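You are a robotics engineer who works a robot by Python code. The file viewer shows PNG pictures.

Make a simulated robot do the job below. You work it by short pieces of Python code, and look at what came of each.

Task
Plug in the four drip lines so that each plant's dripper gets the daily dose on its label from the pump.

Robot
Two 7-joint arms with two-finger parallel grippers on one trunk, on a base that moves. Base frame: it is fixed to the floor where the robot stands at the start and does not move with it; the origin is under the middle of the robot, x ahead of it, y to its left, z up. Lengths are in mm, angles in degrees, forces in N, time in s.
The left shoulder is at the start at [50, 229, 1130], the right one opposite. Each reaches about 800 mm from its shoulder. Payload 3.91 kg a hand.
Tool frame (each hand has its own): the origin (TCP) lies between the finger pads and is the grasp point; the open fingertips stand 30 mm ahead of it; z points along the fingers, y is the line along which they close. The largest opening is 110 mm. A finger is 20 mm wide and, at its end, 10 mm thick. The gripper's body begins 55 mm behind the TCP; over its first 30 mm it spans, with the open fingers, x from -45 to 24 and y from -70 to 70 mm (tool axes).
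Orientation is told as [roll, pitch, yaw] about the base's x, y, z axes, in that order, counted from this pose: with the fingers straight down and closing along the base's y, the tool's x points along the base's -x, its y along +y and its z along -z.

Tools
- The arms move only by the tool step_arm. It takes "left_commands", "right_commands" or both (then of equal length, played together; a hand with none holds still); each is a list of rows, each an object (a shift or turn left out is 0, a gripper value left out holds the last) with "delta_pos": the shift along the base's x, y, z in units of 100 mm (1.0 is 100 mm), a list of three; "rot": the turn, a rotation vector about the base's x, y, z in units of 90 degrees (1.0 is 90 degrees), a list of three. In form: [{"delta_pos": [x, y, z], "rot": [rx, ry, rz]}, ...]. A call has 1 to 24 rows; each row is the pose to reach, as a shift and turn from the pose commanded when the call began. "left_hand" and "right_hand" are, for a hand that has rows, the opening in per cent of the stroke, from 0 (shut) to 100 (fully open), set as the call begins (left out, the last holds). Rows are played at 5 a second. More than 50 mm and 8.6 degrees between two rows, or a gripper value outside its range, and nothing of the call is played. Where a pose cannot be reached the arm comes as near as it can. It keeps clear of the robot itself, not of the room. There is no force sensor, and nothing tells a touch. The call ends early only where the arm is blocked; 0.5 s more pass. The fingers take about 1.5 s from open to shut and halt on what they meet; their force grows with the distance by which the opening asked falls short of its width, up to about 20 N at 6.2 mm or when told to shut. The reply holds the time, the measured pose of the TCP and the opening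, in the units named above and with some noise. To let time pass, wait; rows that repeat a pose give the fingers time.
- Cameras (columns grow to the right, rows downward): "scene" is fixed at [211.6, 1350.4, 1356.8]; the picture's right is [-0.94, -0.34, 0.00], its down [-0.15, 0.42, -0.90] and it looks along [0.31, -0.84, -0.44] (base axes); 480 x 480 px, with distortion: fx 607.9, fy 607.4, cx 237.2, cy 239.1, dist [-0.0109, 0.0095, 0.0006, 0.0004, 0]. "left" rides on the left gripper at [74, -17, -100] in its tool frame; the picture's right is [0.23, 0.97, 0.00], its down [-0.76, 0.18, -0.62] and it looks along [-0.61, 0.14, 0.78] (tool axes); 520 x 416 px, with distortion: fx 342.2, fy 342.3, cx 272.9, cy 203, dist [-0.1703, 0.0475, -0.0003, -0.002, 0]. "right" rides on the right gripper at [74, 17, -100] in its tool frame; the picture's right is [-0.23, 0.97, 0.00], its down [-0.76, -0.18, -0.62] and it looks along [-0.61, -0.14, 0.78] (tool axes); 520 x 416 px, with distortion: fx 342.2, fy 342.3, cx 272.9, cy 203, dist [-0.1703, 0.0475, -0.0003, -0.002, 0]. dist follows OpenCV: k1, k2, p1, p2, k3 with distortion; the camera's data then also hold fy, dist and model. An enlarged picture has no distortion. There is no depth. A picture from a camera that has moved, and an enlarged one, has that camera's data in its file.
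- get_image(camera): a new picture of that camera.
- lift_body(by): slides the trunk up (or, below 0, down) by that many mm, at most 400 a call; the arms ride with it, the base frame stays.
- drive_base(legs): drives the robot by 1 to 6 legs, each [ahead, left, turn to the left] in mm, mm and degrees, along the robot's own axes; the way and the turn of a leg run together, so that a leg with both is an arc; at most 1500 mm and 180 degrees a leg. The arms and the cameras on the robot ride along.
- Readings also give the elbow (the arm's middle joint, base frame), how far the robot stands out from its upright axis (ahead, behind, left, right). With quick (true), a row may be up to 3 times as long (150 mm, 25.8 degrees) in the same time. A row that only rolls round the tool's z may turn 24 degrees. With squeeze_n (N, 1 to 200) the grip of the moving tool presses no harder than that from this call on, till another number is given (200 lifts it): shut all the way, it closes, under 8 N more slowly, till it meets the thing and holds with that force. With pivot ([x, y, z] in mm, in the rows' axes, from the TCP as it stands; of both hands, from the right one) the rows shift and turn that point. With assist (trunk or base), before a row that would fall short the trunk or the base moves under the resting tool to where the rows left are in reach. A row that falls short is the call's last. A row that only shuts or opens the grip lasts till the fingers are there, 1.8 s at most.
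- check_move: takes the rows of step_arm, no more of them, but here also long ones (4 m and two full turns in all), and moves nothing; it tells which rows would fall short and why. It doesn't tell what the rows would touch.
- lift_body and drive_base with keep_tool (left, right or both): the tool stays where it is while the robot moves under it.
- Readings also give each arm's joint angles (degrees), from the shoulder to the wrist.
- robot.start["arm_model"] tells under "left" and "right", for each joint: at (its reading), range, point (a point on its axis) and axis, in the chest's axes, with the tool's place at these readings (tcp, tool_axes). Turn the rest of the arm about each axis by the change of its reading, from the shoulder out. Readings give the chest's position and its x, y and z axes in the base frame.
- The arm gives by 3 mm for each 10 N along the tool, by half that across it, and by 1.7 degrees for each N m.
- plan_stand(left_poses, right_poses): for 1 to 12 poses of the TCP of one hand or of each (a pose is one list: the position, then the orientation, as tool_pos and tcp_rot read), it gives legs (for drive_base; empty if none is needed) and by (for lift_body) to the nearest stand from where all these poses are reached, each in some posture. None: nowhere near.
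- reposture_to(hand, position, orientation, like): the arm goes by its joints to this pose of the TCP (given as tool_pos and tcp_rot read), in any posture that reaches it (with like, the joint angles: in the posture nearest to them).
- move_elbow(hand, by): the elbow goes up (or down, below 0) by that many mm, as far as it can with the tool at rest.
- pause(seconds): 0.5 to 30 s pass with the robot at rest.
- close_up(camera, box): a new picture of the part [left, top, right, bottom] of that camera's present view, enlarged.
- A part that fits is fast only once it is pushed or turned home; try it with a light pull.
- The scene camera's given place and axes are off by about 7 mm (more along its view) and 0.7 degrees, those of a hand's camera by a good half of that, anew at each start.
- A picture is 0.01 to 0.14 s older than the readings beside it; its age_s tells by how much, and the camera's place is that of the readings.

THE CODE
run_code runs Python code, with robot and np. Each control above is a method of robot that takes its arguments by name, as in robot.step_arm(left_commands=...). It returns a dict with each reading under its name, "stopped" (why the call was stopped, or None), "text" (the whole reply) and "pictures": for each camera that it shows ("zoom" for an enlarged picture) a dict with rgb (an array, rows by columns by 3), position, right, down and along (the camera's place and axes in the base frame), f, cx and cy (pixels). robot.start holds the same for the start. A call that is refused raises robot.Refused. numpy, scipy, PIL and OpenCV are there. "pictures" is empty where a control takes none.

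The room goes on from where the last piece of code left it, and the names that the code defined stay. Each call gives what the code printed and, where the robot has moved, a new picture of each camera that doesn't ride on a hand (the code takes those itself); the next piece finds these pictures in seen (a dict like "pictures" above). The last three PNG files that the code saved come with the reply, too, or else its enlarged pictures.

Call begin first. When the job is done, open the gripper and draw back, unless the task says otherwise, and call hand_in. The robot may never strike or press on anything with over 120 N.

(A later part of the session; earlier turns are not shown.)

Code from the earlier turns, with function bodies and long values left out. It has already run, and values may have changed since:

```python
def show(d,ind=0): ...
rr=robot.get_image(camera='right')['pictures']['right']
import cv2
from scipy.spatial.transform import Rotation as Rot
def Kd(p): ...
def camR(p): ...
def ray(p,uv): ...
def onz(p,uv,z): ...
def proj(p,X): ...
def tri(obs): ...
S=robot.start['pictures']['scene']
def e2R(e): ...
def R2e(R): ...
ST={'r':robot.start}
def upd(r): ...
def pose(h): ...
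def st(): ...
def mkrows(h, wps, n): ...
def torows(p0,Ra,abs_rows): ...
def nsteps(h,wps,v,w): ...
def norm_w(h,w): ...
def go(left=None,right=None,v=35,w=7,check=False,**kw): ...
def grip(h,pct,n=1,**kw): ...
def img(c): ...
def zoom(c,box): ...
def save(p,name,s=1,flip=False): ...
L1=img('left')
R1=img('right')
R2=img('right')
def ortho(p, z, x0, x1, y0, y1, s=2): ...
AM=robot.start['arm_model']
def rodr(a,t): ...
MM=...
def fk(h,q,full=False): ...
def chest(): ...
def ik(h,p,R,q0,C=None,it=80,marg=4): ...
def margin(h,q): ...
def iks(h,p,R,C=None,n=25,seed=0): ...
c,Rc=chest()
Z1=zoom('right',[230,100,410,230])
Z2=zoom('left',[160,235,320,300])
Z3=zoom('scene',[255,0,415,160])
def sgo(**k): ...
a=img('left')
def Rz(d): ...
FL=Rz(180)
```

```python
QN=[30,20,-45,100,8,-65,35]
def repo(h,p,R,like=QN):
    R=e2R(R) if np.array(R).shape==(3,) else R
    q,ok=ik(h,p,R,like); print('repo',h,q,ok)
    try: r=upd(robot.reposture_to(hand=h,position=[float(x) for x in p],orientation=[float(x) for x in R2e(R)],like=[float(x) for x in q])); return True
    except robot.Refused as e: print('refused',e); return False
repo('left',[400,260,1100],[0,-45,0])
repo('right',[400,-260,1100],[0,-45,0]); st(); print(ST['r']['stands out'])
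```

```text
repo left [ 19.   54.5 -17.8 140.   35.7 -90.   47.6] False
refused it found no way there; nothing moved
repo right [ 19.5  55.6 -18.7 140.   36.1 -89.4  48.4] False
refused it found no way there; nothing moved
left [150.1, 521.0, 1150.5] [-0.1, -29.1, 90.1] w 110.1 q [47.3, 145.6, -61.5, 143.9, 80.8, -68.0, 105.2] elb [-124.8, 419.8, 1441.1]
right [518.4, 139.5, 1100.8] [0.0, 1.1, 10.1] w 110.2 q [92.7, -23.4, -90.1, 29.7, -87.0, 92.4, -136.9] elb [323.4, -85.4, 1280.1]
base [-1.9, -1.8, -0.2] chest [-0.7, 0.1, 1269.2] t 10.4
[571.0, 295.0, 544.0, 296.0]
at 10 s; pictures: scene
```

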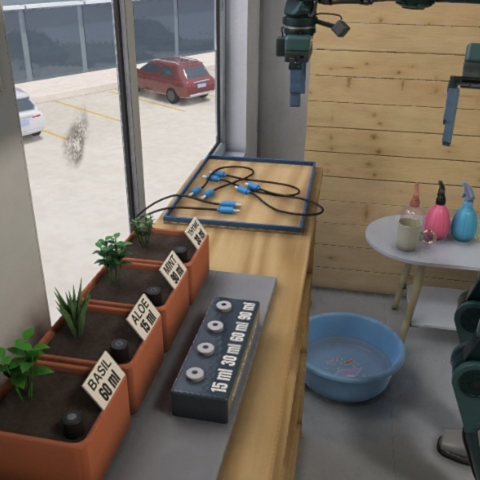

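```python
repo('right',[520,-200,1080],[0,-45,0]); st()
repo('left',[520,200,1080],[0,-45,0]); st(); print(ST['r']['stands out'])
```

```text
repo right [ 33.1  31.9 -30.1 119.5  20.1 -91.6  39.1] True
left [150.1, 521.5, 1150.1] [-0.1, -28.9, 90.2] w 110.1 q [47.8, 145.2, -61.9, 143.8, 80.5, -68.3, 105.1] elb [-123.8, 422.0, 1442.4]
right [520.6, -199.4, 1079.7] [0.2, -45.0, -0.3] w 110.2 q [45.9, 44.4, -48.1, 119.5, 28.8, -84.8, 54.4] elb [225.3, -433.3, 1119.2]
base [-1.9, -1.8, -0.2] chest [0.0, -0.1, 1269.9] t 15.2
repo left [ 32.9  31.9 -30.1 119.6  20.1 -91.6  39.2] True
left [520.6, 199.9, 1079.8] [-0.3, -44.9, 0.3] w 110.1 q [46.5, 44.8, -48.9, 119.5, 29.0, -84.5, 55.0] elb [226.5, 437.7, 1118.1]
right [520.3, -199.6, 1079.5] [0.1, -45.2, 0.1] w 110.2 q [45.8, 44.5, -48.1, 119.6, 28.7, -84.6, 54.3] elb [224.8, -436.4, 1117.8]
base [-1.9, -1.8, -0.2] chest [0.0, -0.2, 1269.9] t 19.0
[549.0, 295.0, 508.0, 507.0]
at 19 s; pictures: scene
```

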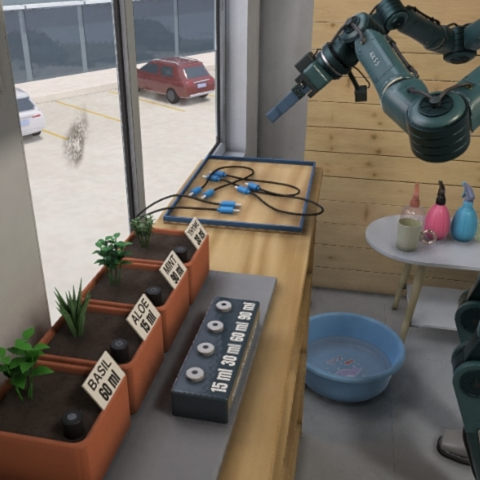

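```python
PSI=9.0; RT=Rz(PSI)
def W(u,v=None,z=None):
    a=np.array(u,float) if v is None else np.array([u,v,z],float); return RT@a
def U(p): return RT.T@np.array(p,float)
def OR(pitch,yaw=0,roll=0):  # table-frame yaw, then tool roll about own z
    return e2R([0,pitch,yaw+PSI])@Rz(roll)
def drive_to(u,v,head=0,**kw):
    x,y,h=ST['r']['robot x, y, heading']; t=W(u,v,0); dh=PSI+head-h
    legs=[]
    if abs(dh)>0.8: legs.append([0,0,float(dh)]); h+=dh
    d=Rz(-h)@(t-np.array([x,y,0])); legs.append([float(d[0]),float(d[1]),0])
    r=upd(robot.drive_base(legs=legs,**kw)); x,y,h=r['robot x, y, heading']; print('stand',U([x,y,0]),h-PSI); return r
def stu():
    r=ST['r']
    for h in('left','right'):
        p,R=pose(h); print(h,'uvz',U(p),'e',R2e(RT.T@R),'w',r[h+'_gripper_width'],'q',r[h+'_joint angles'],'elb',U(r[h+'_elbow']))
    x,y,h=r['robot x, y, heading']; print('stand',U([x,y,0]),round(h-PSI,1),'chest z',r['chest position'][2],'t',r['clock'])
drive_to(20,672); stu()
```

```text
stand [ 17.2 665.8   0. ] 0.3000000000000007
left uvz [ 539.3  873.8 1079.3] e [ -0.3 -44.9   0.6] w 110.1 q [46.5, 44.8, -48.9, 119.6, 29.1, -84.5, 55.0] elb [ 244.6 1106.4 1120.5]
right uvz [ 540.2  472.2 1079.5] e [ -0.1 -45.1   0.2] w 110.2 q [45.8, 44.5, -48.1, 119.6, 28.7, -84.7, 54.3] elb [ 244.7  236.7 1119.7]
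stand [ 17.2 665.8   0. ] 0.3 chest z 1269.8 t 25.9
at 26 s; pictures: scene
```

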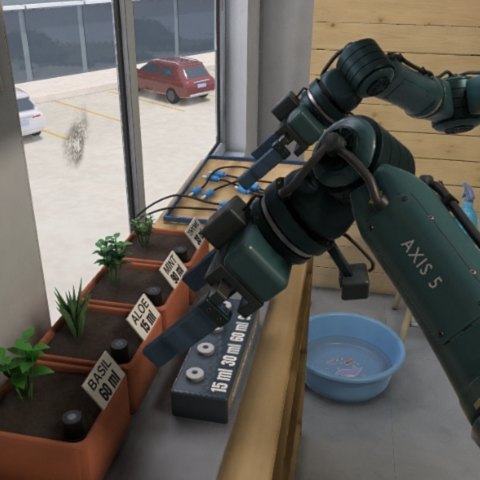

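```python
print(U(tri([(S,(181,250)),(L1,(202,244.5))])[0]),U(tri([(S,(154.5,289.5)),(L1,(313.5,264.5))])[0]))
zz=tri([(S,(154.5,289.5)),(L1,(313.5,264.5))])[0][2]
for uv in[(181,250),(154.5,289.5),(120,344),(72,417)]: print(U(onz(S,uv,zz)))
for uv in [(223.5,305),(215,326),(206,348),(195,374)]: print(U(onz(S,uv,897)))
# labels top/bottom corners
print('label mint TL',U(tri([(S,(40+265/2,200+101/2)),(L1,(580/2,541/2))])[0]),U(tri([(S,(40+238/2,200+141/2)),(L1,(580/2,541/2))])[0]),U(tri([(S,(40+268/2,200+180/2)),(L1,(585/2,478/2))])[0]))
CAMT={'left':np.array([74,-17,-100.]),'right':np.array([74,17,-100.])}
def lookpose(h,tg,dist,R,ang=22):
    d=np.array([-np.sin(np.radians(ang)),0.1 if h=='left' else -0.1,np.cos(np.radians(ang))]); d/=np.linalg.norm(d)
    return np.array(tg)-R@(CAMT[h]+d*dist),R
def snap(h,box=None):
    r=robot.get_image(camera=h) if box is None else robot.close_up(camera=h,box=[int(b) for b in box])
    p=r['pictures'][h if box is None else 'zoom']; p['cam']=h; return p
r=robot.get_image(camera='left'); print(r.keys(), r['text'])
tg=W(620,672,915)
for pi,ya,d in[(-45,0,330),(-20,0,320),(0,0,330),(-30,-50,330)]:
    print(U(lookpose('left',tg,d,OR(pi,ya))[0]))
```

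```text
[658.7 521.3 940.2] [658.9 644.8 943. ]
[654.5 529.3 943. ]
[658.  645.6 943. ]
[659.4 768.4 943. ]
[662.5 889.4 943. ]
[576.5 594.7 897. ]
[576.7 647.3 897. ]
[577.  696.6 897. ]
[577.8 748.6 897. ]
label mint TL [641.7 609.5 983.8] [661.  617.4 956.8] [641.  616.8 927.6]
dict_keys(['stopped', 'text', 'taken', 'pictures']) taken
[ 440.8  656.2 1024.9]
[ 510.7  657.2 1083. ]
[ 571.   656.2 1119.5]
[ 514.9  772.6 1067.6]
at 26 s; pictures: none, as the robot has not moved
```

```python
p,R=pose('left')
for i in range(4):
    a=snap('left'); print(R.T@(a['position']-p), (R.T@camR(a)).ravel()*100)
CAL=[]
def views(h,lst):
    for tg,pi,ya,ro,d in lst:
        p,R=lookpose(h,W(tg),d,OR(pi,ya,ro))
        if p[2]<1015: print('low',U(p)); continue
        if sgo(**{h:(p,R)}):
            upd(robot.pause(seconds=0.5)); a=snap(h); a['tool']=pose(h); CAL.append(a); print(len(CAL)-1,U(p))
sgo(right=(W(520,380,1080),OR(-45,0)))
views('left',[((620,760,915),-45,0,0,330),((620,760,915),-20,0,0,290),((620,780,915),-25,-50,0,300),((620,700,915),-30,-30,30,300),((620,680,915),-40,10,-30,330),((620,680,915),-5,-10,0,300)])
def mosaic(L,n=3):
    ims=[a['rgb'][:300] for a in L]
    while len(ims)%n: ims.append(ims[0]*0)
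    return np.vstack([np.hstack(ims[i:i+n]) for i in range(0,len(ims),n)])
save(mosaic(CAL),'a.png'); stu()
```

```text
[ 74.  -16.9 -98.2] [ 22.8 -76.2 -60.7  97.4  17.9  14.1   0.1 -62.3  78.2]
[ 74.  -16.9 -98.2] [ 22.8 -76.2 -60.7  97.4  17.9  14.1   0.1 -62.3  78.2]
[ 74.  -16.9 -98.2] [ 22.8 -76.2 -60.7  97.4  17.9  14.1   0.1 -62.3  78.2]
[ 74.  -16.9 -98.2] [ 22.8 -76.2 -60.7  97.4  17.9  14.1   0.1 -62.3  78.2]
OFF right [2.  1.5 0.4] 0.2
0 [ 440.8  744.2 1024.9]
OFF left [-0.1 -1.1  3.5] 0.4
1 [ 530.7  748.1 1060.8]
2 [ 540.1  855.2 1059.2]
3 [ 518.   767.9 1048.5]
OFF left [-1.3 -0.6  2.4] 0.2
4 [ 471.2  614.9 1049.4]
5 [ 565.5  676.6 1087.8]
left uvz [ 566.7  676.8 1087.2] e [ 0.2 -4.8 -9.7] w 110.1 q [64.7, -3.3, -43.0, 67.3, 39.1, -113.7, 35.7] elb [ 357.1  868.1 1153.9]
right uvz [ 521.6  380.6 1080.2] e [ -0.  -45.1   0.1] w 110.2 q [37.2, 62.7, -39.6, 122.6, 38.5, -71.5, 49.9] elb [ 177.1  171.7 1157.4]
stand [ 17.1 665.6   0. ] 0.3 chest z 1271.2 t 41.3
at 41 s; pictures: scene, a.png
```

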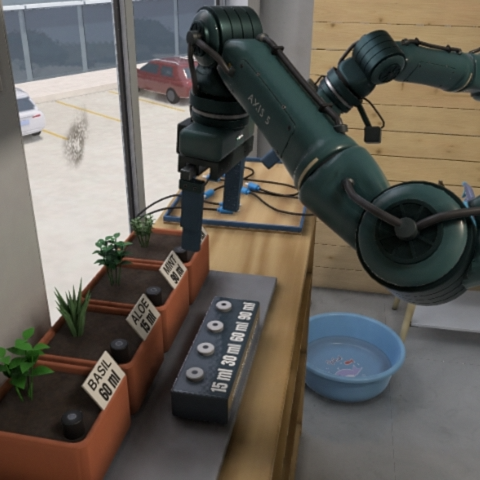

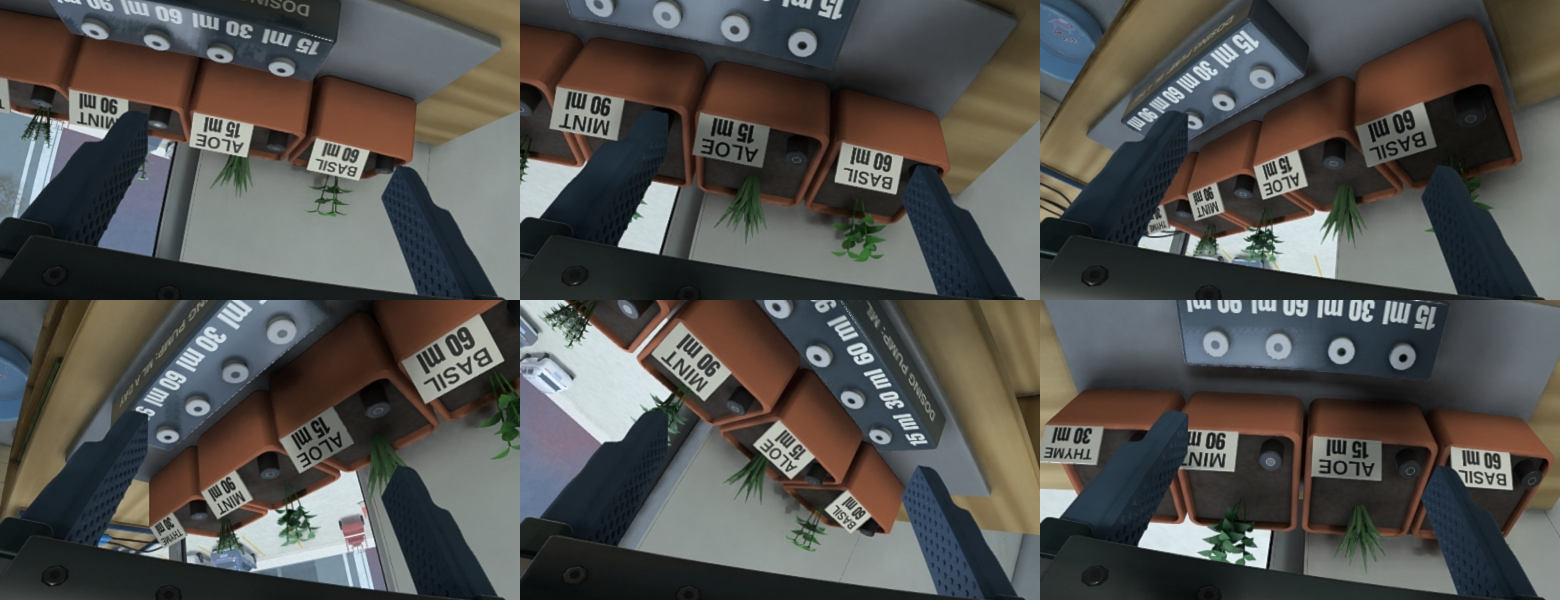

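```python
SOCK={'o90':[576.5,596,897],'o60':[576.5,646,897],'o30':[576.5,696,897],'o15':[576.5,746,897],'thyme':[659,523,942],'mint':[659,645,942],'aloe':[659,767,942],'basil':[659,889,942]}
SOCK={k:np.array(v,float) for k,v in SOCK.items()}
def patch(p,c,half=16,s=8):
    g=np.arange(-half,half,1/s); A,B=np.meshgrid(-g,-g,indexing='ij')
    P=(np.stack([A.ravel(),B.ravel(),0*A.ravel()],1)+c)@RT.T
    uv=proj(p,P).reshape(*A.shape,2).astype('f4')
    return cv2.remap(p['rgb'],uv[...,0],uv[...,1],cv2.INTER_CUBIC,borderMode=cv2.BORDER_REPLICATE)
def findring(p,c,rads=np.arange(3.3,5.2,0.15),half=16,s=8,lim=9):
    im=patch(p,c,half,s); g=cv2.GaussianBlur(im.mean(2).astype('f4'),(0,0),1.2); g=np.log(g+20)
    gx=cv2.Sobel(g,cv2.CV_32F,1,0); gy=cv2.Sobel(g,cv2.CV_32F,0,1); m=np.hypot(gx,gy)+1e-6; w=np.minimum(m,np.percentile(m,90))
    c2=(gx*gx-gy*gy)/m**2*w; s2=2*gx*gy/m**2*w; best=None
    for r in rads:
        n=int(r*s+6); y,x=np.mgrid[-n:n+1,-n:n+1]; rr_=np.hypot(x,y); k=np.exp(-0.5*((rr_-r*s)/2.0)**2); k/=k.sum(); th=np.arctan2(y,x)
        a=cv2.filter2D(c2,-1,(k*np.cos(2*th)).astype('f4'))+cv2.filter2D(s2,-1,(k*np.sin(2*th)).astype('f4'))
        lo=int((half-lim)*s); a[:lo]=0;a[-lo:]=0;a[:,:lo]=0;a[:,-lo:]=0
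        i,j=np.unravel_index(a.argmax(),a.shape)
        if best is None or a[i,j]>best[0]: best=(a[i,j],i,j,r)
    sc,i,j,r=best; X=c+np.array([half-i/s,half-j/s,0]); out=im.copy(); cv2.circle(out,(int(j),int(i)),2,(255,0,0),-1)
    return proj(p,W(X)),X,sc/np.percentile(m,90),r,out
def zoom_at(h,full,X,w=88):
    uv=proj(full,X); Hh,Ww=full['rgb'].shape[:2]; hh=w*Hh/Ww
    x0=np.clip(uv[0]-w/2,0,Ww-w); y0=np.clip(uv[1]-hh/2,0,Hh-hh); return snap(h,[x0,y0,x0+w,y0+hh])
OBS=[]
def observe(h,vid,names=None):
    full=snap(h); outs=[]
    for k in names or SOCK:
        X=W(SOCK[k]); uv=proj(full,X); Xc=camR(full).T@(X-full['position'])
        if Xc[2]<50 or abs(Xc[0]/Xc[2])>0.9 or not(15<uv[0]<full['rgb'].shape[1]-15 and 15<uv[1]<(235 if h!='scene' else 470)): continue
        z=zoom_at(h,full,X); uv,Xf,sc,r,out=findring(z,SOCK[k])
        cv2.putText(out,'%d %s %.2f r%.1f'%(len(OBS),k,sc,r),(3,16),0,0.55,(255,255,0),2)
        OBS.append(dict(h=h,vid=vid,k=k,p=z,uv=uv,sc=sc,r=r,im=out,X=Xf,tool=pose(h) if h!='scene' else None)); outs.append(out)
    return outs
def tile(ims,n=8,s=0.6):
    ims=[cv2.resize(i,None,fx=s,fy=s,interpolation=cv2.INTER_AREA) if s!=1 else i for i in ims]
    while len(ims)%n: ims.append(ims[0]*0)
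    return np.vstack([np.hstack(ims[i:i+n]) for i in range(0,len(ims),n)])
o=observe('left',0)+observe('scene',1); save(tile(o,4,1),'a.png')
for ob in OBS: print(ob['k'],ob['X'])
```

```text
o90 [577.6 596.  897. ]
o60 [578. 648. 897.]
o30 [578.4 700.  897. ]
o15 [578.8 751.9 897. ]
thyme [651.  519.8 942. ]
mint [661.8 645.2 942. ]
aloe [662.6 768.6 942. ]
basil [663.4 892.  942. ]
o90 [576.8 592.8 897. ]
o60 [577.5 643.5 897. ]
o30 [578.4 694.4 897. ]
o15 [579.1 745.2 897. ]
thyme [657.6 524.6 942. ]
mint [659.6 645.  942. ]
aloe [661.6 766.1 942. ]
basil [663.6 887.6 942. ]
at 41 s; pictures: a.png
```

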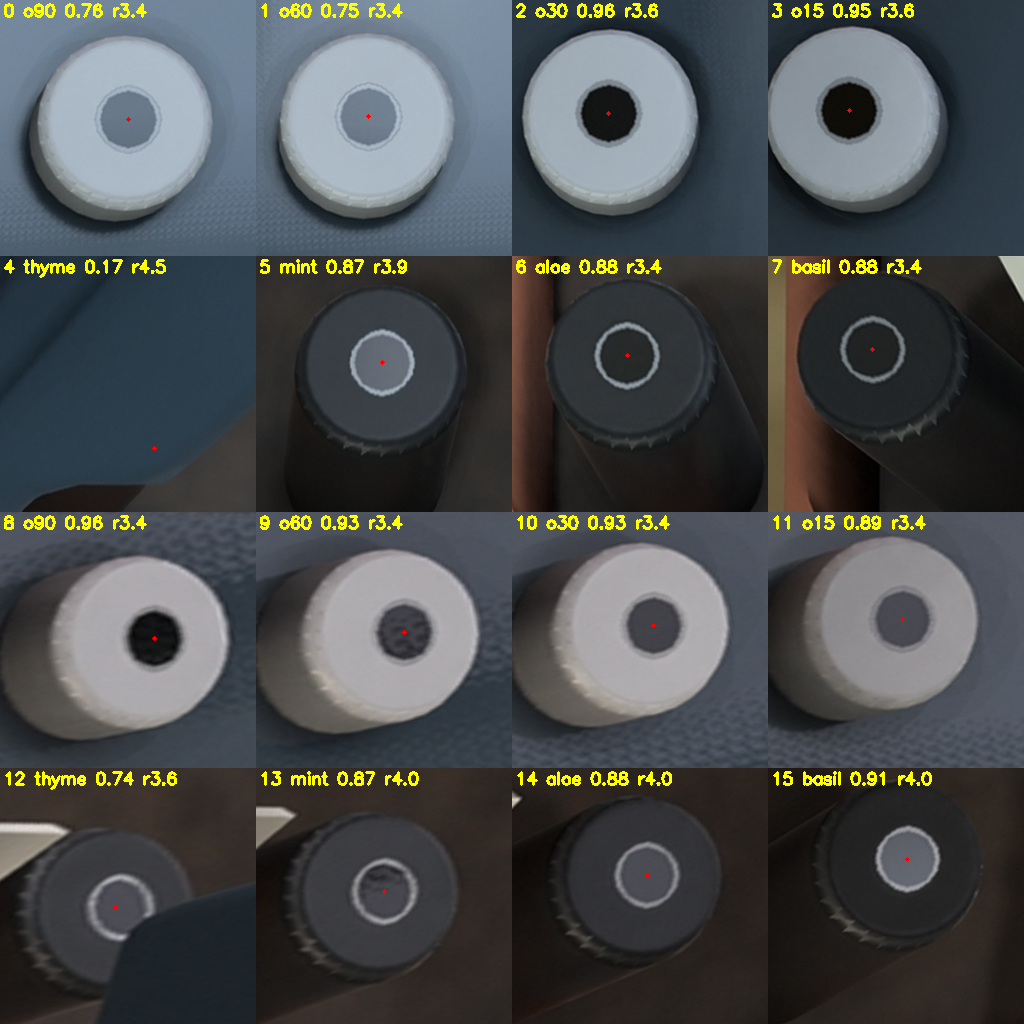

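```python
VID=[2]
def views(h,lst):
    outs=[]
    for tg,pi,ya,ro,d in lst:
        p,R=lookpose(h,W(tg),d,OR(pi,ya,ro))
        if p[2]<1015: print('low',U(p)); continue
        if sgo(**{h:(p,R)}):
            upd(robot.pause(seconds=0.5)); outs+=observe(h,VID[0]); VID[0]+=1
    return outs
o=views('left',[((610,600,915),-20,-10,0,300),((610,680,915),-38,10,-30,330),((610,700,915),-30,-30,35,300),((610,780,915),-25,-60,0,300),((610,760,915),-20,0,0,270),((610,700,915),-42,0,0,330),((610,800,915),-15,-20,-25,380)])
sgo(left=(W(480,960,1080),OR(-40,0)))
o+=views('right',[((610,600,915),-42,0,0,330),((610,560,915),-25,60,0,300),((610,640,915),-30,30,-35,300),((610,660,915),-38,-10,30,330),((610,740,915),-20,10,0,290),((610,660,915),-8,10,0,290),((610,560,915),-15,20,25,380),((610,580,915),-20,0,0,270)])
save(tile(o,14,0.45),'a.png'); stu()
```

```text
left uvz [ 483.1  959.2 1078.3] e [  0.1 -40.1  -0. ] w 110.1 q [57.6, 72.3, -63.7, 128.7, 45.7, -69.4, 59.6] elb [ 166.4 1191.3 1215.3]
right uvz [ 535.4  589.5 1047.8] e [  0.2 -19.8  -0. ] w 110.2 q [71.0, 26.6, -73.5, 98.5, 55.9, -92.0, 66.3] elb [ 346.8  324.  1178.2]
stand [ 17.1 665.6   0. ] 0.3 chest z 1269.8 t 77.7
at 78 s; pictures: scene, a.png
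```

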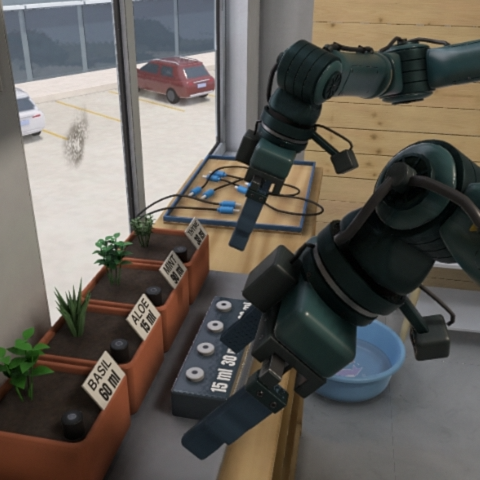

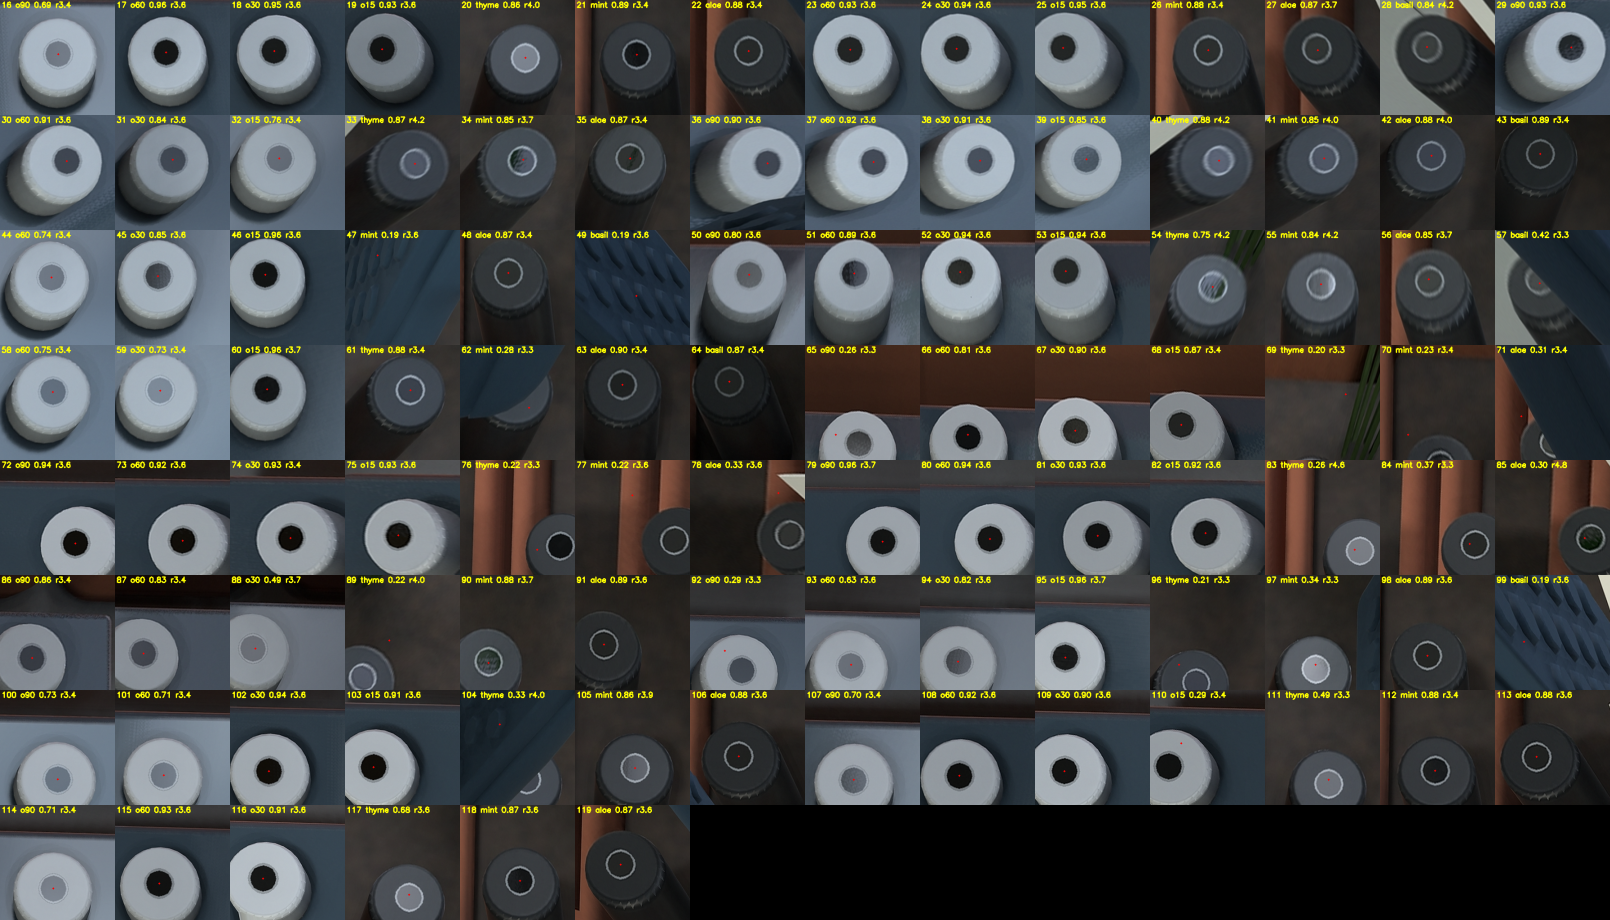

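```python
from scipy.optimize import least_squares
COR={c:np.zeros(6) for c in('left','right','scene')}
def fix(p,c=None,d=None):
    d=COR[c or p['cam']] if d is None else d
    raw=p.get('raw',p); R=camR(raw); q=dict(raw); q['raw']=raw
    q['position']=np.array(raw['position'])+R@d[:3]; R2=R@cv2.Rodrigues(np.radians(d[3:]))[0]
    q['right'],q['down'],q['along']=R2.T; return q
def BA(obs,verbose=True):
    cams=list(COR); names=list(SOCK); vids=sorted({o['vid'] for o in obs if o['h']!='scene'})
    pre=[(cams.index(o['h']),names.index(o['k']),vids.index(o['vid']) if o['h']!='scene' else -1,camR(o['p']),np.array(o['p']['position']),np.array([(o['uv'][0]-o['p']['cx'])/o['p']['f'],(o['uv'][1]-o['p']['cy'])/o['p']['f']])) for o in obs]
    def res(x,use_v=True,raw=False):
        D=x[:18].reshape(3,6); P=x[18:18+3*len(names)].reshape(-1,3); V=x[18+3*len(names):].reshape(-1,6); out=[]
        Rc=[cv2.Rodrigues(np.radians(d[3:]))[0] for d in D]
        for c,k,v,R,pos,n in pre:
            X=Rc[c].T@(R.T@(RT@P[k]-pos)-D[c,:3])
            if v>=0 and use_v: X=X+V[v,:3]+np.cross(np.radians(V[v,3:]),X)
            out.append((X[:2]/X[2]-n)*X[2])
        out=np.array(out)
        if raw: return out
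        return np.r_[out.ravel()/0.12,(V/[.3,.3,.3,.08,.08,.08]).ravel(),(D/[6,6,6,1,1,1]).ravel()]
    x0=np.r_[np.concatenate([COR[c] for c in cams]),np.concatenate([SOCK[k] for k in names]),np.zeros(6*len(vids))]
    s=least_squares(res,x0,loss='soft_l1',x_scale='jac',max_nfev=30); x=s.x; sd=np.sqrt(np.diag(np.linalg.inv(s.jac.T@s.jac)))
    for i,c in enumerate(cams): COR[c]=x[6*i:6*i+6].copy(); print(c,np.round(COR[c],2).tolist(),np.round(sd[6*i:6*i+6],2).tolist())
    for i,k in enumerate(names): SOCK[k]=x[18+3*i:21+3*i].copy(); print(k,SOCK[k],np.round(sd[18+3*i:21+3*i],2).tolist())
    a=res(x,True,True); b=res(x,False,True); print('rms',a.std(),b.std(),'max',np.abs(a).max())
    return x[18+3*len(names):].reshape(-1,6)
V=BA([o for o in OBS if o['sc']>0.7])
for o in OBS:
    o['uv'],o['X'],o['sc'],o['r'],o['im']=findring(fix(o['p'],o['h']),SOCK[o['k']],lim=4)
V=BA([o for o in OBS if o['sc']>0.66]); print(np.round(V,2).tolist())
```

```text
left [-0.59, -0.41, -2.24, 0.05, -0.06, 0.27] [0.57, 0.78, 0.97, 0.08, 0.1, 0.1]
right [0.31, 2.31, 6.17, -0.41, 0.03, -0.5] [0.7, 0.9, 0.98, 0.12, 0.12, 0.12]
scene [1.04, -0.46, -17.42, 0.1, 0.03, -0.27] [1.59, 1.59, 2.18, 0.1, 0.11, 0.12]
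o90 [574.6 595.6 899. ] [0.36, 0.43, 0.75]
o60 [575.2 647.4 899.1] [0.34, 0.4, 0.75]
o30 [575.9 699.4 899.1] [0.34, 0.4, 0.75]
o15 [576.5 751.2 899.2] [0.36, 0.44, 0.76]
thyme [659.3 519.3 940.8] [0.48, 0.55, 0.81]
mint [660.8 643.8 941. ] [0.35, 0.38, 0.78]
aloe [662.4 768.5 941.2] [0.38, 0.43, 0.79]
basil [663.8 893.2 941.4] [0.54, 0.65, 0.84]
rms 0.06426919199185063 0.4916937025425668 max 0.2189496512596693
left [-0.78, -0.43, -3.85, 0.03, -0.05, 0.14] [0.44, 0.68, 0.86, 0.07, 0.08, 0.08]
right [0.73, 1.11, 4.28, -0.75, -0.05, -0.75] [0.46, 0.67, 0.82, 0.07, 0.08, 0.08]
scene [2.03, -0.03, -20.8, 0.18, -0.03, -0.37] [1.4, 1.39, 1.93, 0.08, 0.1, 0.1]
o90 [574.5 594.8 899. ] [0.32, 0.33, 0.64]
o60 [575.1 646.9 898.9] [0.3, 0.31, 0.64]
o30 [575.7 699.  898.9] [0.3, 0.32, 0.65]
o15 [576.2 751.1 898.9] [0.31, 0.36, 0.66]
thyme [659.7 518.3 941.1] [0.36, 0.41, 0.68]
mint [661.1 643.4 941.1] [0.29, 0.3, 0.66]
aloe [662.5 768.7 941. ] [0.31, 0.37, 0.68]
basil [663.8 893.9 941.1] [0.44, 0.57, 0.72]
rms 0.04682148878249897 0.46183568769472017 max 0.1677920081592824
[[0.15, -0.01, 0.04, 0.01, 0.02, -0.01], [0.2, -0.22, 0.36, 0.11, -0.0, 0.06], [-0.31, 0.0, -0.63, 0.01, -0.04, -0.05], [0.05, 0.0, 0.28, 0.01, 0.05, 0.01], [0.02, -0.08, 0.47, -0.07, 0.05, -0.01], [-0.1, 0.11, -0.05, -0.05, -0.05, -0.0], [0.21, 0.0, -0.73, 0.06, 0.02, 0.07], [-0.32, 0.18, -0.13, -0.07, -0.06, -0.07], [-0.38, 0.07, -0.27, 0.01, -0.08, -0.01], [0.08, 0.01, 0.3, -0.0, -0.0, 0.01], [-0.04, 0.09, 0.21, -0.05, 0.02, -0.03], [0.02, -0.26, 0.08, 0.02, 0.0, -0.07], [0.58, -0.07, -0.12, 0.04, 0.11, 0.03], [0.12, 0.13, -0.15, -0.02, 0.07, -0.03], [-0.14, -0.12, -0.36, 0.05, -0.07, 0.02], [-0.07, 0.09, 0.28, -0.04, -0.03, 0.11]]
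at 78 s; pictures: none, as the robot has not moved
```

```python
def ony(p,uv,y):
    o,v=ray(p,uv); return o+v*(y-o[1])/v[1]
Sf=fix(S,'scene')
for y in(-50,50,150): print(ony(Sf,(412,385),y),ony(Sf,(452,375),y),ony(Sf,(437,447),y))
R1f,R2f,Z1f=fix(R1,'right'),fix(R2,'right'),fix(Z1,'right'); rrf=fix(rr,'right')
for nm,a,b in[('D1 tip',(241/2,410/2),(879/2+0,0))]: pass
sc_a=None
print(U(tri([(Z1f,(647/2,570/2)),(R1f,(760/2,418/2)),(Sf,(140+146/2.4,140+(240-100)/2.4))][:2])[0]))
for u0,zc in[(100,1270),(100,1150),(130,1150)]:
  for v0 in(0,100):
    C=(W(u0,v0,zc),RT); print('stand',u0,v0,zc)
    for name,h,p,R in[('B far','right',(754,55,862),OR(-45,90,180)),('B near','right',(720,65,862),OR(-45,85,180)),('C1','left',(712,-19,862),OR(-45,-15,180)),('C2','right',(703,-53,862),OR(-45,-15,180)),('D1','left',(630,55,862),OR(-45,-38,180)),('D2','right',(612,28,862),OR(-45,-38,180))]:
        s=iks(h,W(p),R,C,n=8); print('  ',name,len(s),s[0] if s else '')
```

```text
[202.3 -50.  268.1] [106.1 -50.  329.7] [107.3 -50.   71.7]
[202.4  50.  345.6] [113.   50.  402.8] [114.  50. 163.]
[202.4 150.  423.1] [119.8 150.  476. ] [120.8 150.  254.3]
[734.3 109.4 849.6]
stand 100 0 1270
   B far 0 
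   B near 0 
   C1 4 [  55.1    5.5  -85.1   57.5   17.9  -43.7 -116.7]
   C2 6 [  41.4    3.   -59.9   60.9   -6.6  -66.3 -106.1]
   D1 7 [  65.6   29.6 -107.3   86.3   21.2  -27.  -116.2]
   D2 5 [ 33.  -17.2 -53.1  53.4 -28.3 -87.9 -87.5]
stand 100 100 1270
   B far 0 
   B near 0 
   C1 5 [  59.3  -16.8  -95.4   29.9 -153.9   37.3   66.4]
   C2 6 [  39.3   18.5  -59.1   72.4    0.1  -63.2 -109. ]
   D1 6 [  62.4   14.6 -102.9   77.3   22.9  -34.1 -117.5]
   D2 5 [ 24.3  -3.1 -45.8  74.7 -29.5 -87.9 -97.9]
stand 100 0 1150
   B far 0 
   B near 7 [  82.4   -3.5 -122.    28.8  -16.5   50.7  -81.4]
   C1 5 [  71.6   12.3  -91.8   75.8   32.6  -55.6 -113.3]
   C2 7 [  54.6   10.5  -67.3   78.7    9.6  -83.1 -105.4]
   D1 7 [  87.8   33.4 -115.9  102.1   36.   -32.5 -114.4]
   D2 6 [  67.3   -5.6  -90.9   72.5 -152.5  104.9  113.7]
stand 100 100 1150
   B far 0 
   B near 7 [  83.5   13.3 -115.3   43.   -24.5   51.1  -83.9]
   C1 5 [  69.1   -6.4  -87.6   56.9   30.1  -56.7 -116.1]
   C2 7 [  54.7   27.1  -68.1   88.8   16.2  -78.  -106.6]
   D1 7 [  81.7   18.4 -107.8   93.4   37.1  -41.5 -114.2]
   D2 6 [  66.6   12.9  -89.9   91.  -153.7  105.3  113.1]
stand 130 0 1150
   B far 0 
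   B near 7 [  87.7    3.1 -125.1   48.3  -15.4   39.7  -78.8]
   C1 5 [  68.8   14.8  -89.5   83.9   28.3  -60.9 -111.1]
   C2 7 [  38.9    4.6  -48.8   86.5   -7.7  -87.7 -119.4]
   D1 7 [  83.    37.1 -110.9  108.8   32.2  -38.5 -114.8]
   D2 6 [  73.2   -5.1  -99.8   79.3   38.  -105.5  -56.3]
stand 130 100 1150
   B far 7 [  80.8   10.4 -110.9   33.   -27.    60.9  -89.6]
   B near 6 [  81.8   21.1 -106.9   57.9  -39.1   45.9  -74.5]
   C1 5 [  66.5   -3.5  -86.1   66.4   25.6  -62.6 -113. ]
   C2 7 [  51.2   29.4  -66.7   96.4   14.   -82.  -105.3]
   D1 7 [  78.1   20.6 -104.4  100.    32.6  -47.4 -112.9]
   D2 6 [  15.6  -15.7  -31.5   97.3  -47.4  -97.3 -123.8]
at 78 s; pictures: none, as the robot has not moved
```

```python
sgo(left=(W(530,860,1080),OR(-45,0)),right=(W(530,470,1080),OR(-45,0)))
drive_to(20,70); drive_to(125,70); stu()
sgo(left=(W(640,190,1060),OR(-10,0)),right=(W(640,-30,1060),OR(-10,0)),v=30); stu()
upd(robot.pause(seconds=0.5))
TL=fix(snap('left'));TR=fix(snap('right')); save(TL,'a.png',2,True); save(TR,'b.png',2,True)
```

```text
OFF left [-2.4  0.2  1.5] 0.4
OFF right [-3.9  1.6  2.1] 0.2
stand [21.6 79.2  0. ] -0.3000000000000007
stand [128.6  71.3   0. ] -0.09999999999999964
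left uvz [ 631.9  257.5 1081.7] e [ -0.2 -44.8   0.2] w 110.1 q [61.5, 50.0, -67.6, 122.0, 33.3, -80.8, 67.2] elb [ 364.6  524.3 1174.5]
right uvz [ 631.2 -130.8 1080.4] e [ -0.  -45.1  -0.1] w 110.2 q [65.7, 53.4, -73.1, 122.5, 34.7, -77.3, 69.4] elb [ 357.9 -396.9 1196. ]
stand [128.6  71.3   0. ] -0.1 chest z 1269.2 t 86.0
OFF left [ 0.  -2.9  1.8] 0.2
left uvz [ 639.6  187.2 1061.8] e [ -0.1 -10.2  -0. ] w 110.1 q [69.3, 28.1, -65.6, 93.6, 63.3, -99.2, 57.4] elb [ 442.5  430.9 1178. ]
right uvz [ 639.1  -30.1 1061.5] e [  0.3 -10.1   0.3] w 110.2 q [72.8, 26.8, -70.6, 92.6, 66.1, -96.5, 59.9] elb [ 447.5 -283.7 1194.3]
stand [129.1  71.2   0. ] -0.1 chest z 1269.9 t 87.7
at 88 s; pictures: scene, a.png, b.png
```

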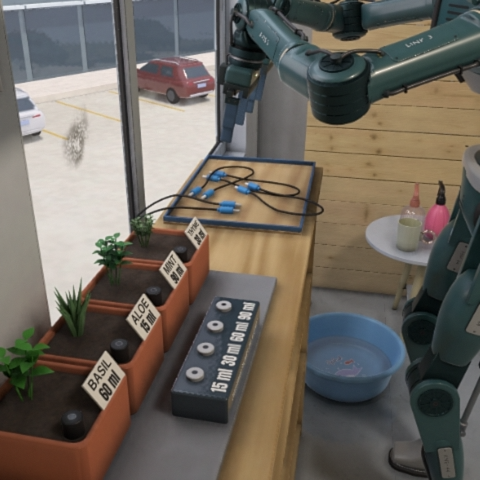

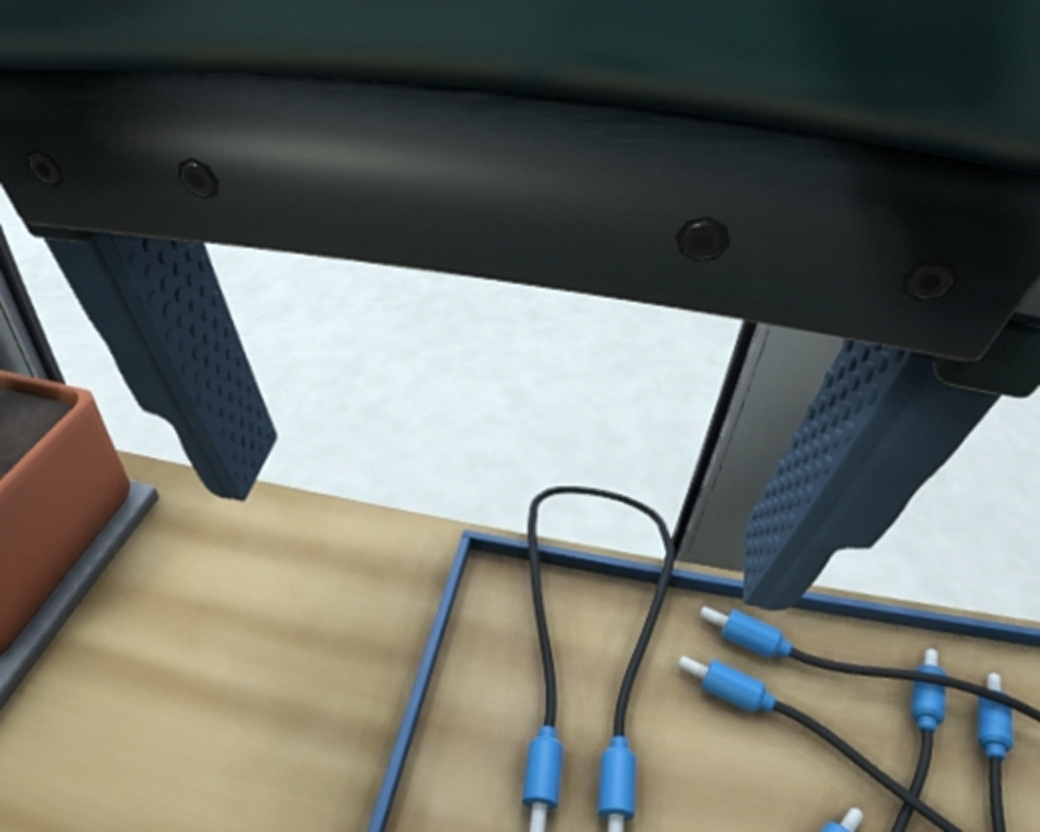

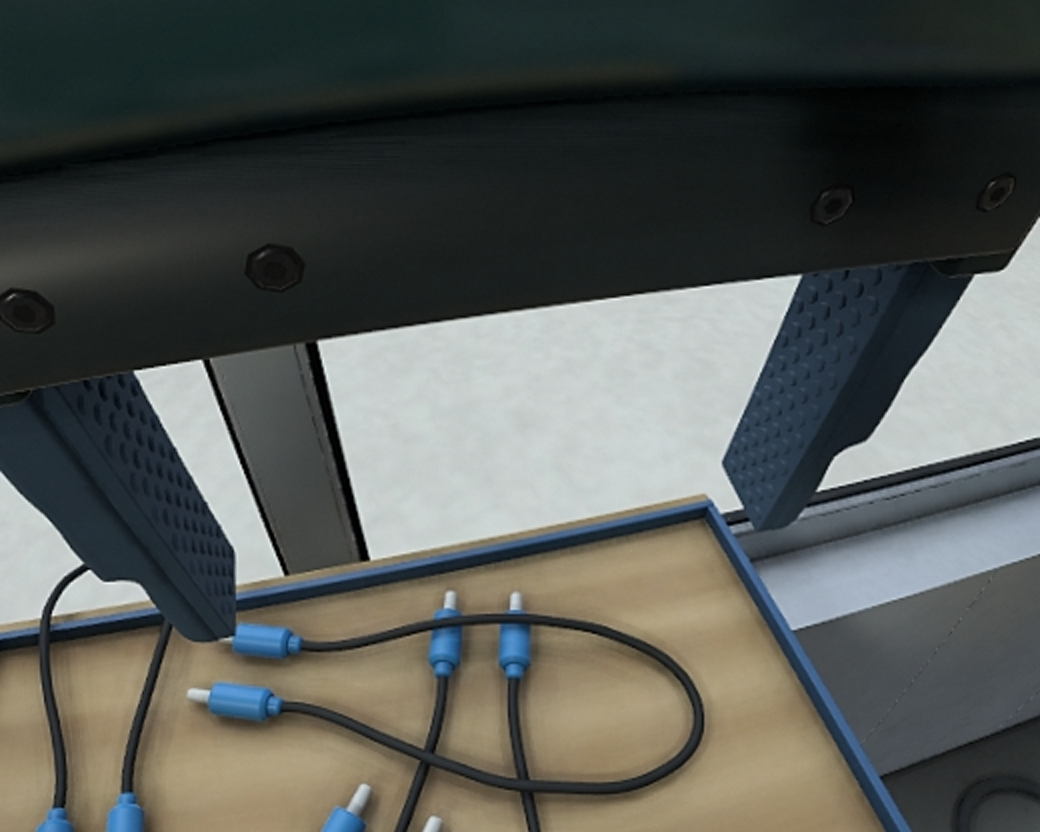

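```python
# plug model: s along axis toward the tip, 0 = body centre
PD=dict(rb=8.0,hb=14.0,rt=3.2,lt=14.0,rn=4.5,ln=6.0)
def basis(a):
    e1=np.cross(a,[0.3,0.5,0.8]); e1/=np.linalg.norm(e1); return e1,np.cross(a,e1)
def circ(c,a,s,r,n=48):
    e1,e2=basis(a); t=np.linspace(0,2*np.pi,n,endpoint=False); return c+a*s+r*(np.outer(np.cos(t),e1)+np.outer(np.sin(t),e2))
def hulls(p,c,a,D=None):
    D=D or PD; hb,rb,rt,lt=D['hb'],D['rb'],D['rt'],D['lt']
    parts={'b':[(-hb,rb-.8),(-hb+.8,rb),(hb-.8,rb),(hb,rb-.8)],'t':[(hb,rt),(hb+lt-1.0,rt),(hb+lt,rt-1.0)],'n':[(-hb,D['rn']),(-hb-D['ln'],D['rn']-.3)]}
    out={}
    for k,L in parts.items():
        uv=proj(p,np.vstack([circ(c,a,s,r) for s,r in L])); out[k]=uv[cv2.convexHull(uv.astype('f4'),returnPoints=False)[:,0]]
    return out
def sdist(H,Q):
    E=np.roll(H,-1,0)-H; Ln=np.linalg.norm(E,axis=1); ok=Ln>1e-6; N=np.c_[E[:,1],-E[:,0]][ok]/Ln[ok,None]; H0=H[ok]
    if np.mean(np.sum(N*(H0-H.mean(0)),1))<0: N=-N
    return (Q@N.T-np.sum(N*H0,1)).max(1)
def maps(p):
    im=cv2.GaussianBlur(p['rgb'].astype('f4'),(0,0),0.8); R_,G,B=im[...,0],im[...,1],im[...,2]
    return im
def edgepts(p,c,a,rng,parts='bt'):
    Hs=hulls(p,c,a); im=maps(p); sc=p['f']/np.dot(c-p['position'],p['along']); out={}
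    for k in parts:
        H=Hs[k]; Hc=np.vstack([H,H[:1]]); s=np.r_[0,np.cumsum(np.linalg.norm(np.diff(Hc,axis=0),axis=1))]; t=np.arange(0,s[-1],sc*0.7)
        f=lambda t:np.c_[np.interp(t%s[-1],s,Hc[:,0]),np.interp(t%s[-1],s,Hc[:,1])]
        Q=f(t); T=f(t+sc*.3)-f(t-sc*.3); N=np.c_[T[:,1],-T[:,0]]; N/=np.linalg.norm(N,axis=1)[:,None]
        if np.mean(np.sum(N*(Q-H.mean(0)),1))<0: N=-N
        keep=(Q[:,0]>3)&(Q[:,1]>3)&(Q[:,0]<im.shape[1]-3)&(Q[:,1]<im.shape[0]-3)
        for o in Hs:
            if o!=k and not(k=='t' and o=='b' and np.dot(a,p['position']-c)>PD['hb']): keep&=sdist(Hs[o],Q)>0.6*sc
        if k=='t': keep&=np.linalg.norm(Q-proj(p,c+a*PD['hb']),axis=1)>4.2*sc
        Q,N=Q[keep],N[keep]
        if len(Q)==0: out[k]=Q; continue
        d=np.arange(-rng*sc-2,rng*sc+2,0.5); P=(Q[:,None]+N[:,None]*d[None,:,None]).astype('f4'); C=cv2.remap(im,P[...,0],P[...,1],cv2.INTER_LINEAR,borderMode=cv2.BORDER_REPLICATE)
        R_,G,B=C[...,0],C[...,1],C[...,2]; mx=C.max(2); mn=C.min(2)
        cls=((B-R_)/(B+10)>0.36)&(B>55) if k=='b' else ((mx-mn)/(mx+5)<0.2)&(mn>55)
        g=np.linalg.norm(C[:,4:]-C[:,:-4],axis=2); w=max(3,int(0.5*sc*2)); ci=cv2.blur(cls.astype('f4'),(w,1),borderType=cv2.BORDER_REPLICATE)
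        ii=np.arange(g.shape[1])+2; ins=ci[:,np.clip(ii-w//2-2,0,len(d)-1)]; outs=ci[:,np.clip(ii+w//2+2,0,len(d)-1)]
        g=g*(ins>0.6)*(1-0.8*outs); j=g.argmax(1); ok=g[np.arange(len(j)),j]>10
        out[k]=(Q+N*d[j+2][:,None])[ok]
    return out
def fitplug(ps,c,a,prior=None,free=(),rngs=(4,2.5,1.5,1,.7),parts='bt'):
    c=np.array(c,float); a=np.array(a,float); a/=np.linalg.norm(a)
    for rng in rngs:
        E=[edgepts(p,c,a,rng,parts) for p in ps]; e1,e2=basis(a)
        def un(x):
            aa=a+x[3]*e1/20+x[4]*e2/20; D=dict(PD); D.update({k:PD[k]+x[5+i] for i,k in enumerate(free)}); return c+x[:3],aa/np.linalg.norm(aa),D
        def res(x):
            cc,aa,D=un(x); r=[x*0.02]
            for p,e in zip(ps,E):
                Hs=hulls(p,cc,aa,D); sc=p['f']/np.dot(cc-p['position'],p['along'])
                for k in e:
                    if len(e[k]): r.append(sdist(Hs[k],e[k])/sc)
            if prior: r.append(prior(cc,aa))
            return np.concatenate(r)
        s=least_squares(res,np.zeros(5+len(free)),loss='cauchy' if rng<2 else 'soft_l1',f_scale=rng/5,diff_step=None,max_nfev=25); c,a,D=un(s.x)
        if free: PD.update(D)
    ims=[]
    for p,e in zip(ps,E):
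        im=cv2.resize(p['rgb'],None,fx=1.5,fy=1.5,interpolation=cv2.INTER_CUBIC)
        for H in hulls(p,c,a).values(): cv2.polylines(im,[((H*1.5+.25)*16).astype('i4')],True,(255,255,0),1,cv2.LINE_AA,4)
        for k in e:
            for q in e[k]: cv2.circle(im,tuple(((q*1.5+.25)*16).astype(int).tolist()),20,(255,0,0),-1,cv2.LINE_AA,4)
        ims.append(im)
    hh=max(i.shape[0] for i in ims); ims=[np.pad(i,((0,hh-i.shape[0]),(0,0),(0,0))) for i in ims]
    return c,a,np.median(np.abs(s.fun)),np.hstack(ims)
def zf(h,X,w=88):
    return fix(zoom_at(h,fix(snap(h)),X,w))
def unflip(x,y,s=2): return (519.5-x/s,415.5-y/s)
tip=tri([(TL,unflip(682,663)),(TR,unflip(188,695))]); nk=tri([(TL,unflip(776,706)),(TR,unflip(282,707))]); print(U(tip[0]),tip[1],U(nk[0]),nk[1],np.linalg.norm(tip[0]-nk[0]))
a=tip[0]-nk[0]; a/=np.linalg.norm(a); c=tip[0]-28*a
ps=[zf('left',c),zf('right',c)]
c,a,e,im=fitplug(ps,c,a,free=('rb','hb','rt','lt')); print(U(c),U(a)*100,e,PD); save(im,'a.png')
```

```text
[727.7 106.3 858.6] [0.5 0.5] [714.2  61.1 858. ] [0.2 0.2] 47.17107315893933
[723.6  80.5 852.7] [30.6 95.2 -0.2] 0.020445098087633874 {'rb': np.float64(7.544885159450983), 'hb': np.float64(13.525020712750782), 'rt': np.float64(3.0786226901447225), 'lt': np.float64(16.207634237076515), 'rn': 4.5, 'ln': 6.0}
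at 88 s; pictures: a.png
```

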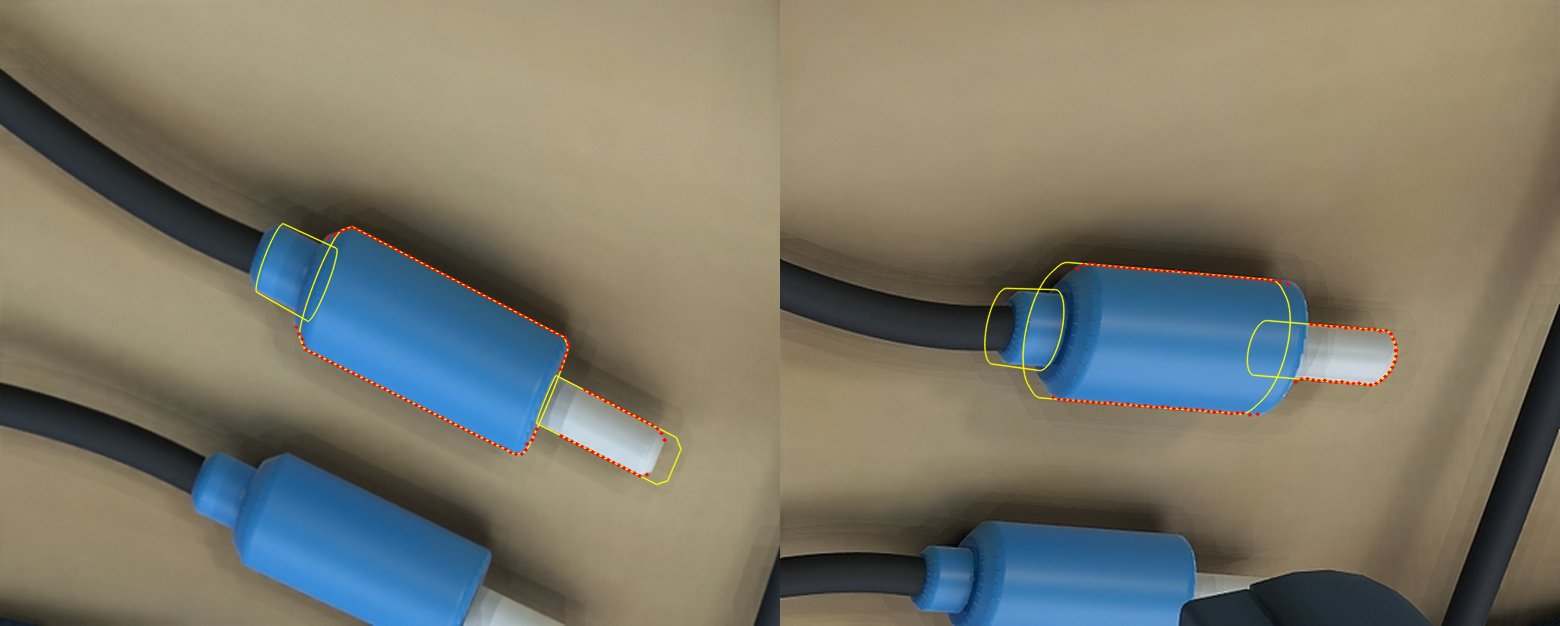

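```python
PD.update(rb=7.5,hb=13.0,rt=3.0,lt=14.0,rn=4.2,ln=7.0)
def hulls(p,c,a,D=None):
    D=D or PD; hb,rb,rt,lt=D['hb'],D['rb'],D['rt'],D['lt']
    parts={'b':[(-hb-2,rb-2.5),(-hb,rb),(hb-.8,rb),(hb,rb-.8)],'t':[(hb,rt),(hb+lt-1.0,rt),(hb+lt,rt-1.0)],'n':[(-hb,D['rn']),(-hb-D['ln']+1,D['rn']),(-hb-D['ln'],D['rn']-1)]}
    out={}
    for k,L in parts.items():
        uv=proj(p,np.vstack([circ(c,a,s,r) for s,r in L])); out[k]=uv[cv2.convexHull(uv.astype('f4'),returnPoints=False)[:,0]]
    return out
a=tip[0]-nk[0]; a/=np.linalg.norm(a); c=tip[0]-27*a
c,a,e,im=fitplug(ps,c,a,rngs=(2.5,1.5)); print(U(c),U(a)*100,e)
c,a,e,im=fitplug(ps,c,a,free=('rb','hb','rt','lt'),rngs=(1.5,1,.7)); print(U(c),U(a)*100,e,PD); save(im,'a.png')
```

```text
[723.1  81.5 854.2] [31.8 94.8 -2.4] 0.1418321721919917
[723.7  80.9 852.8] [30.7 95.2 -0.4] 0.02897639042810699 {'rb': np.float64(7.5428771927714), 'hb': np.float64(13.149338604152904), 'rt': np.float64(3.0851096481244706), 'lt': np.float64(14.158094707365018), 'rn': 4.2, 'ln': 7.0}
at 88 s; pictures: a.png
```

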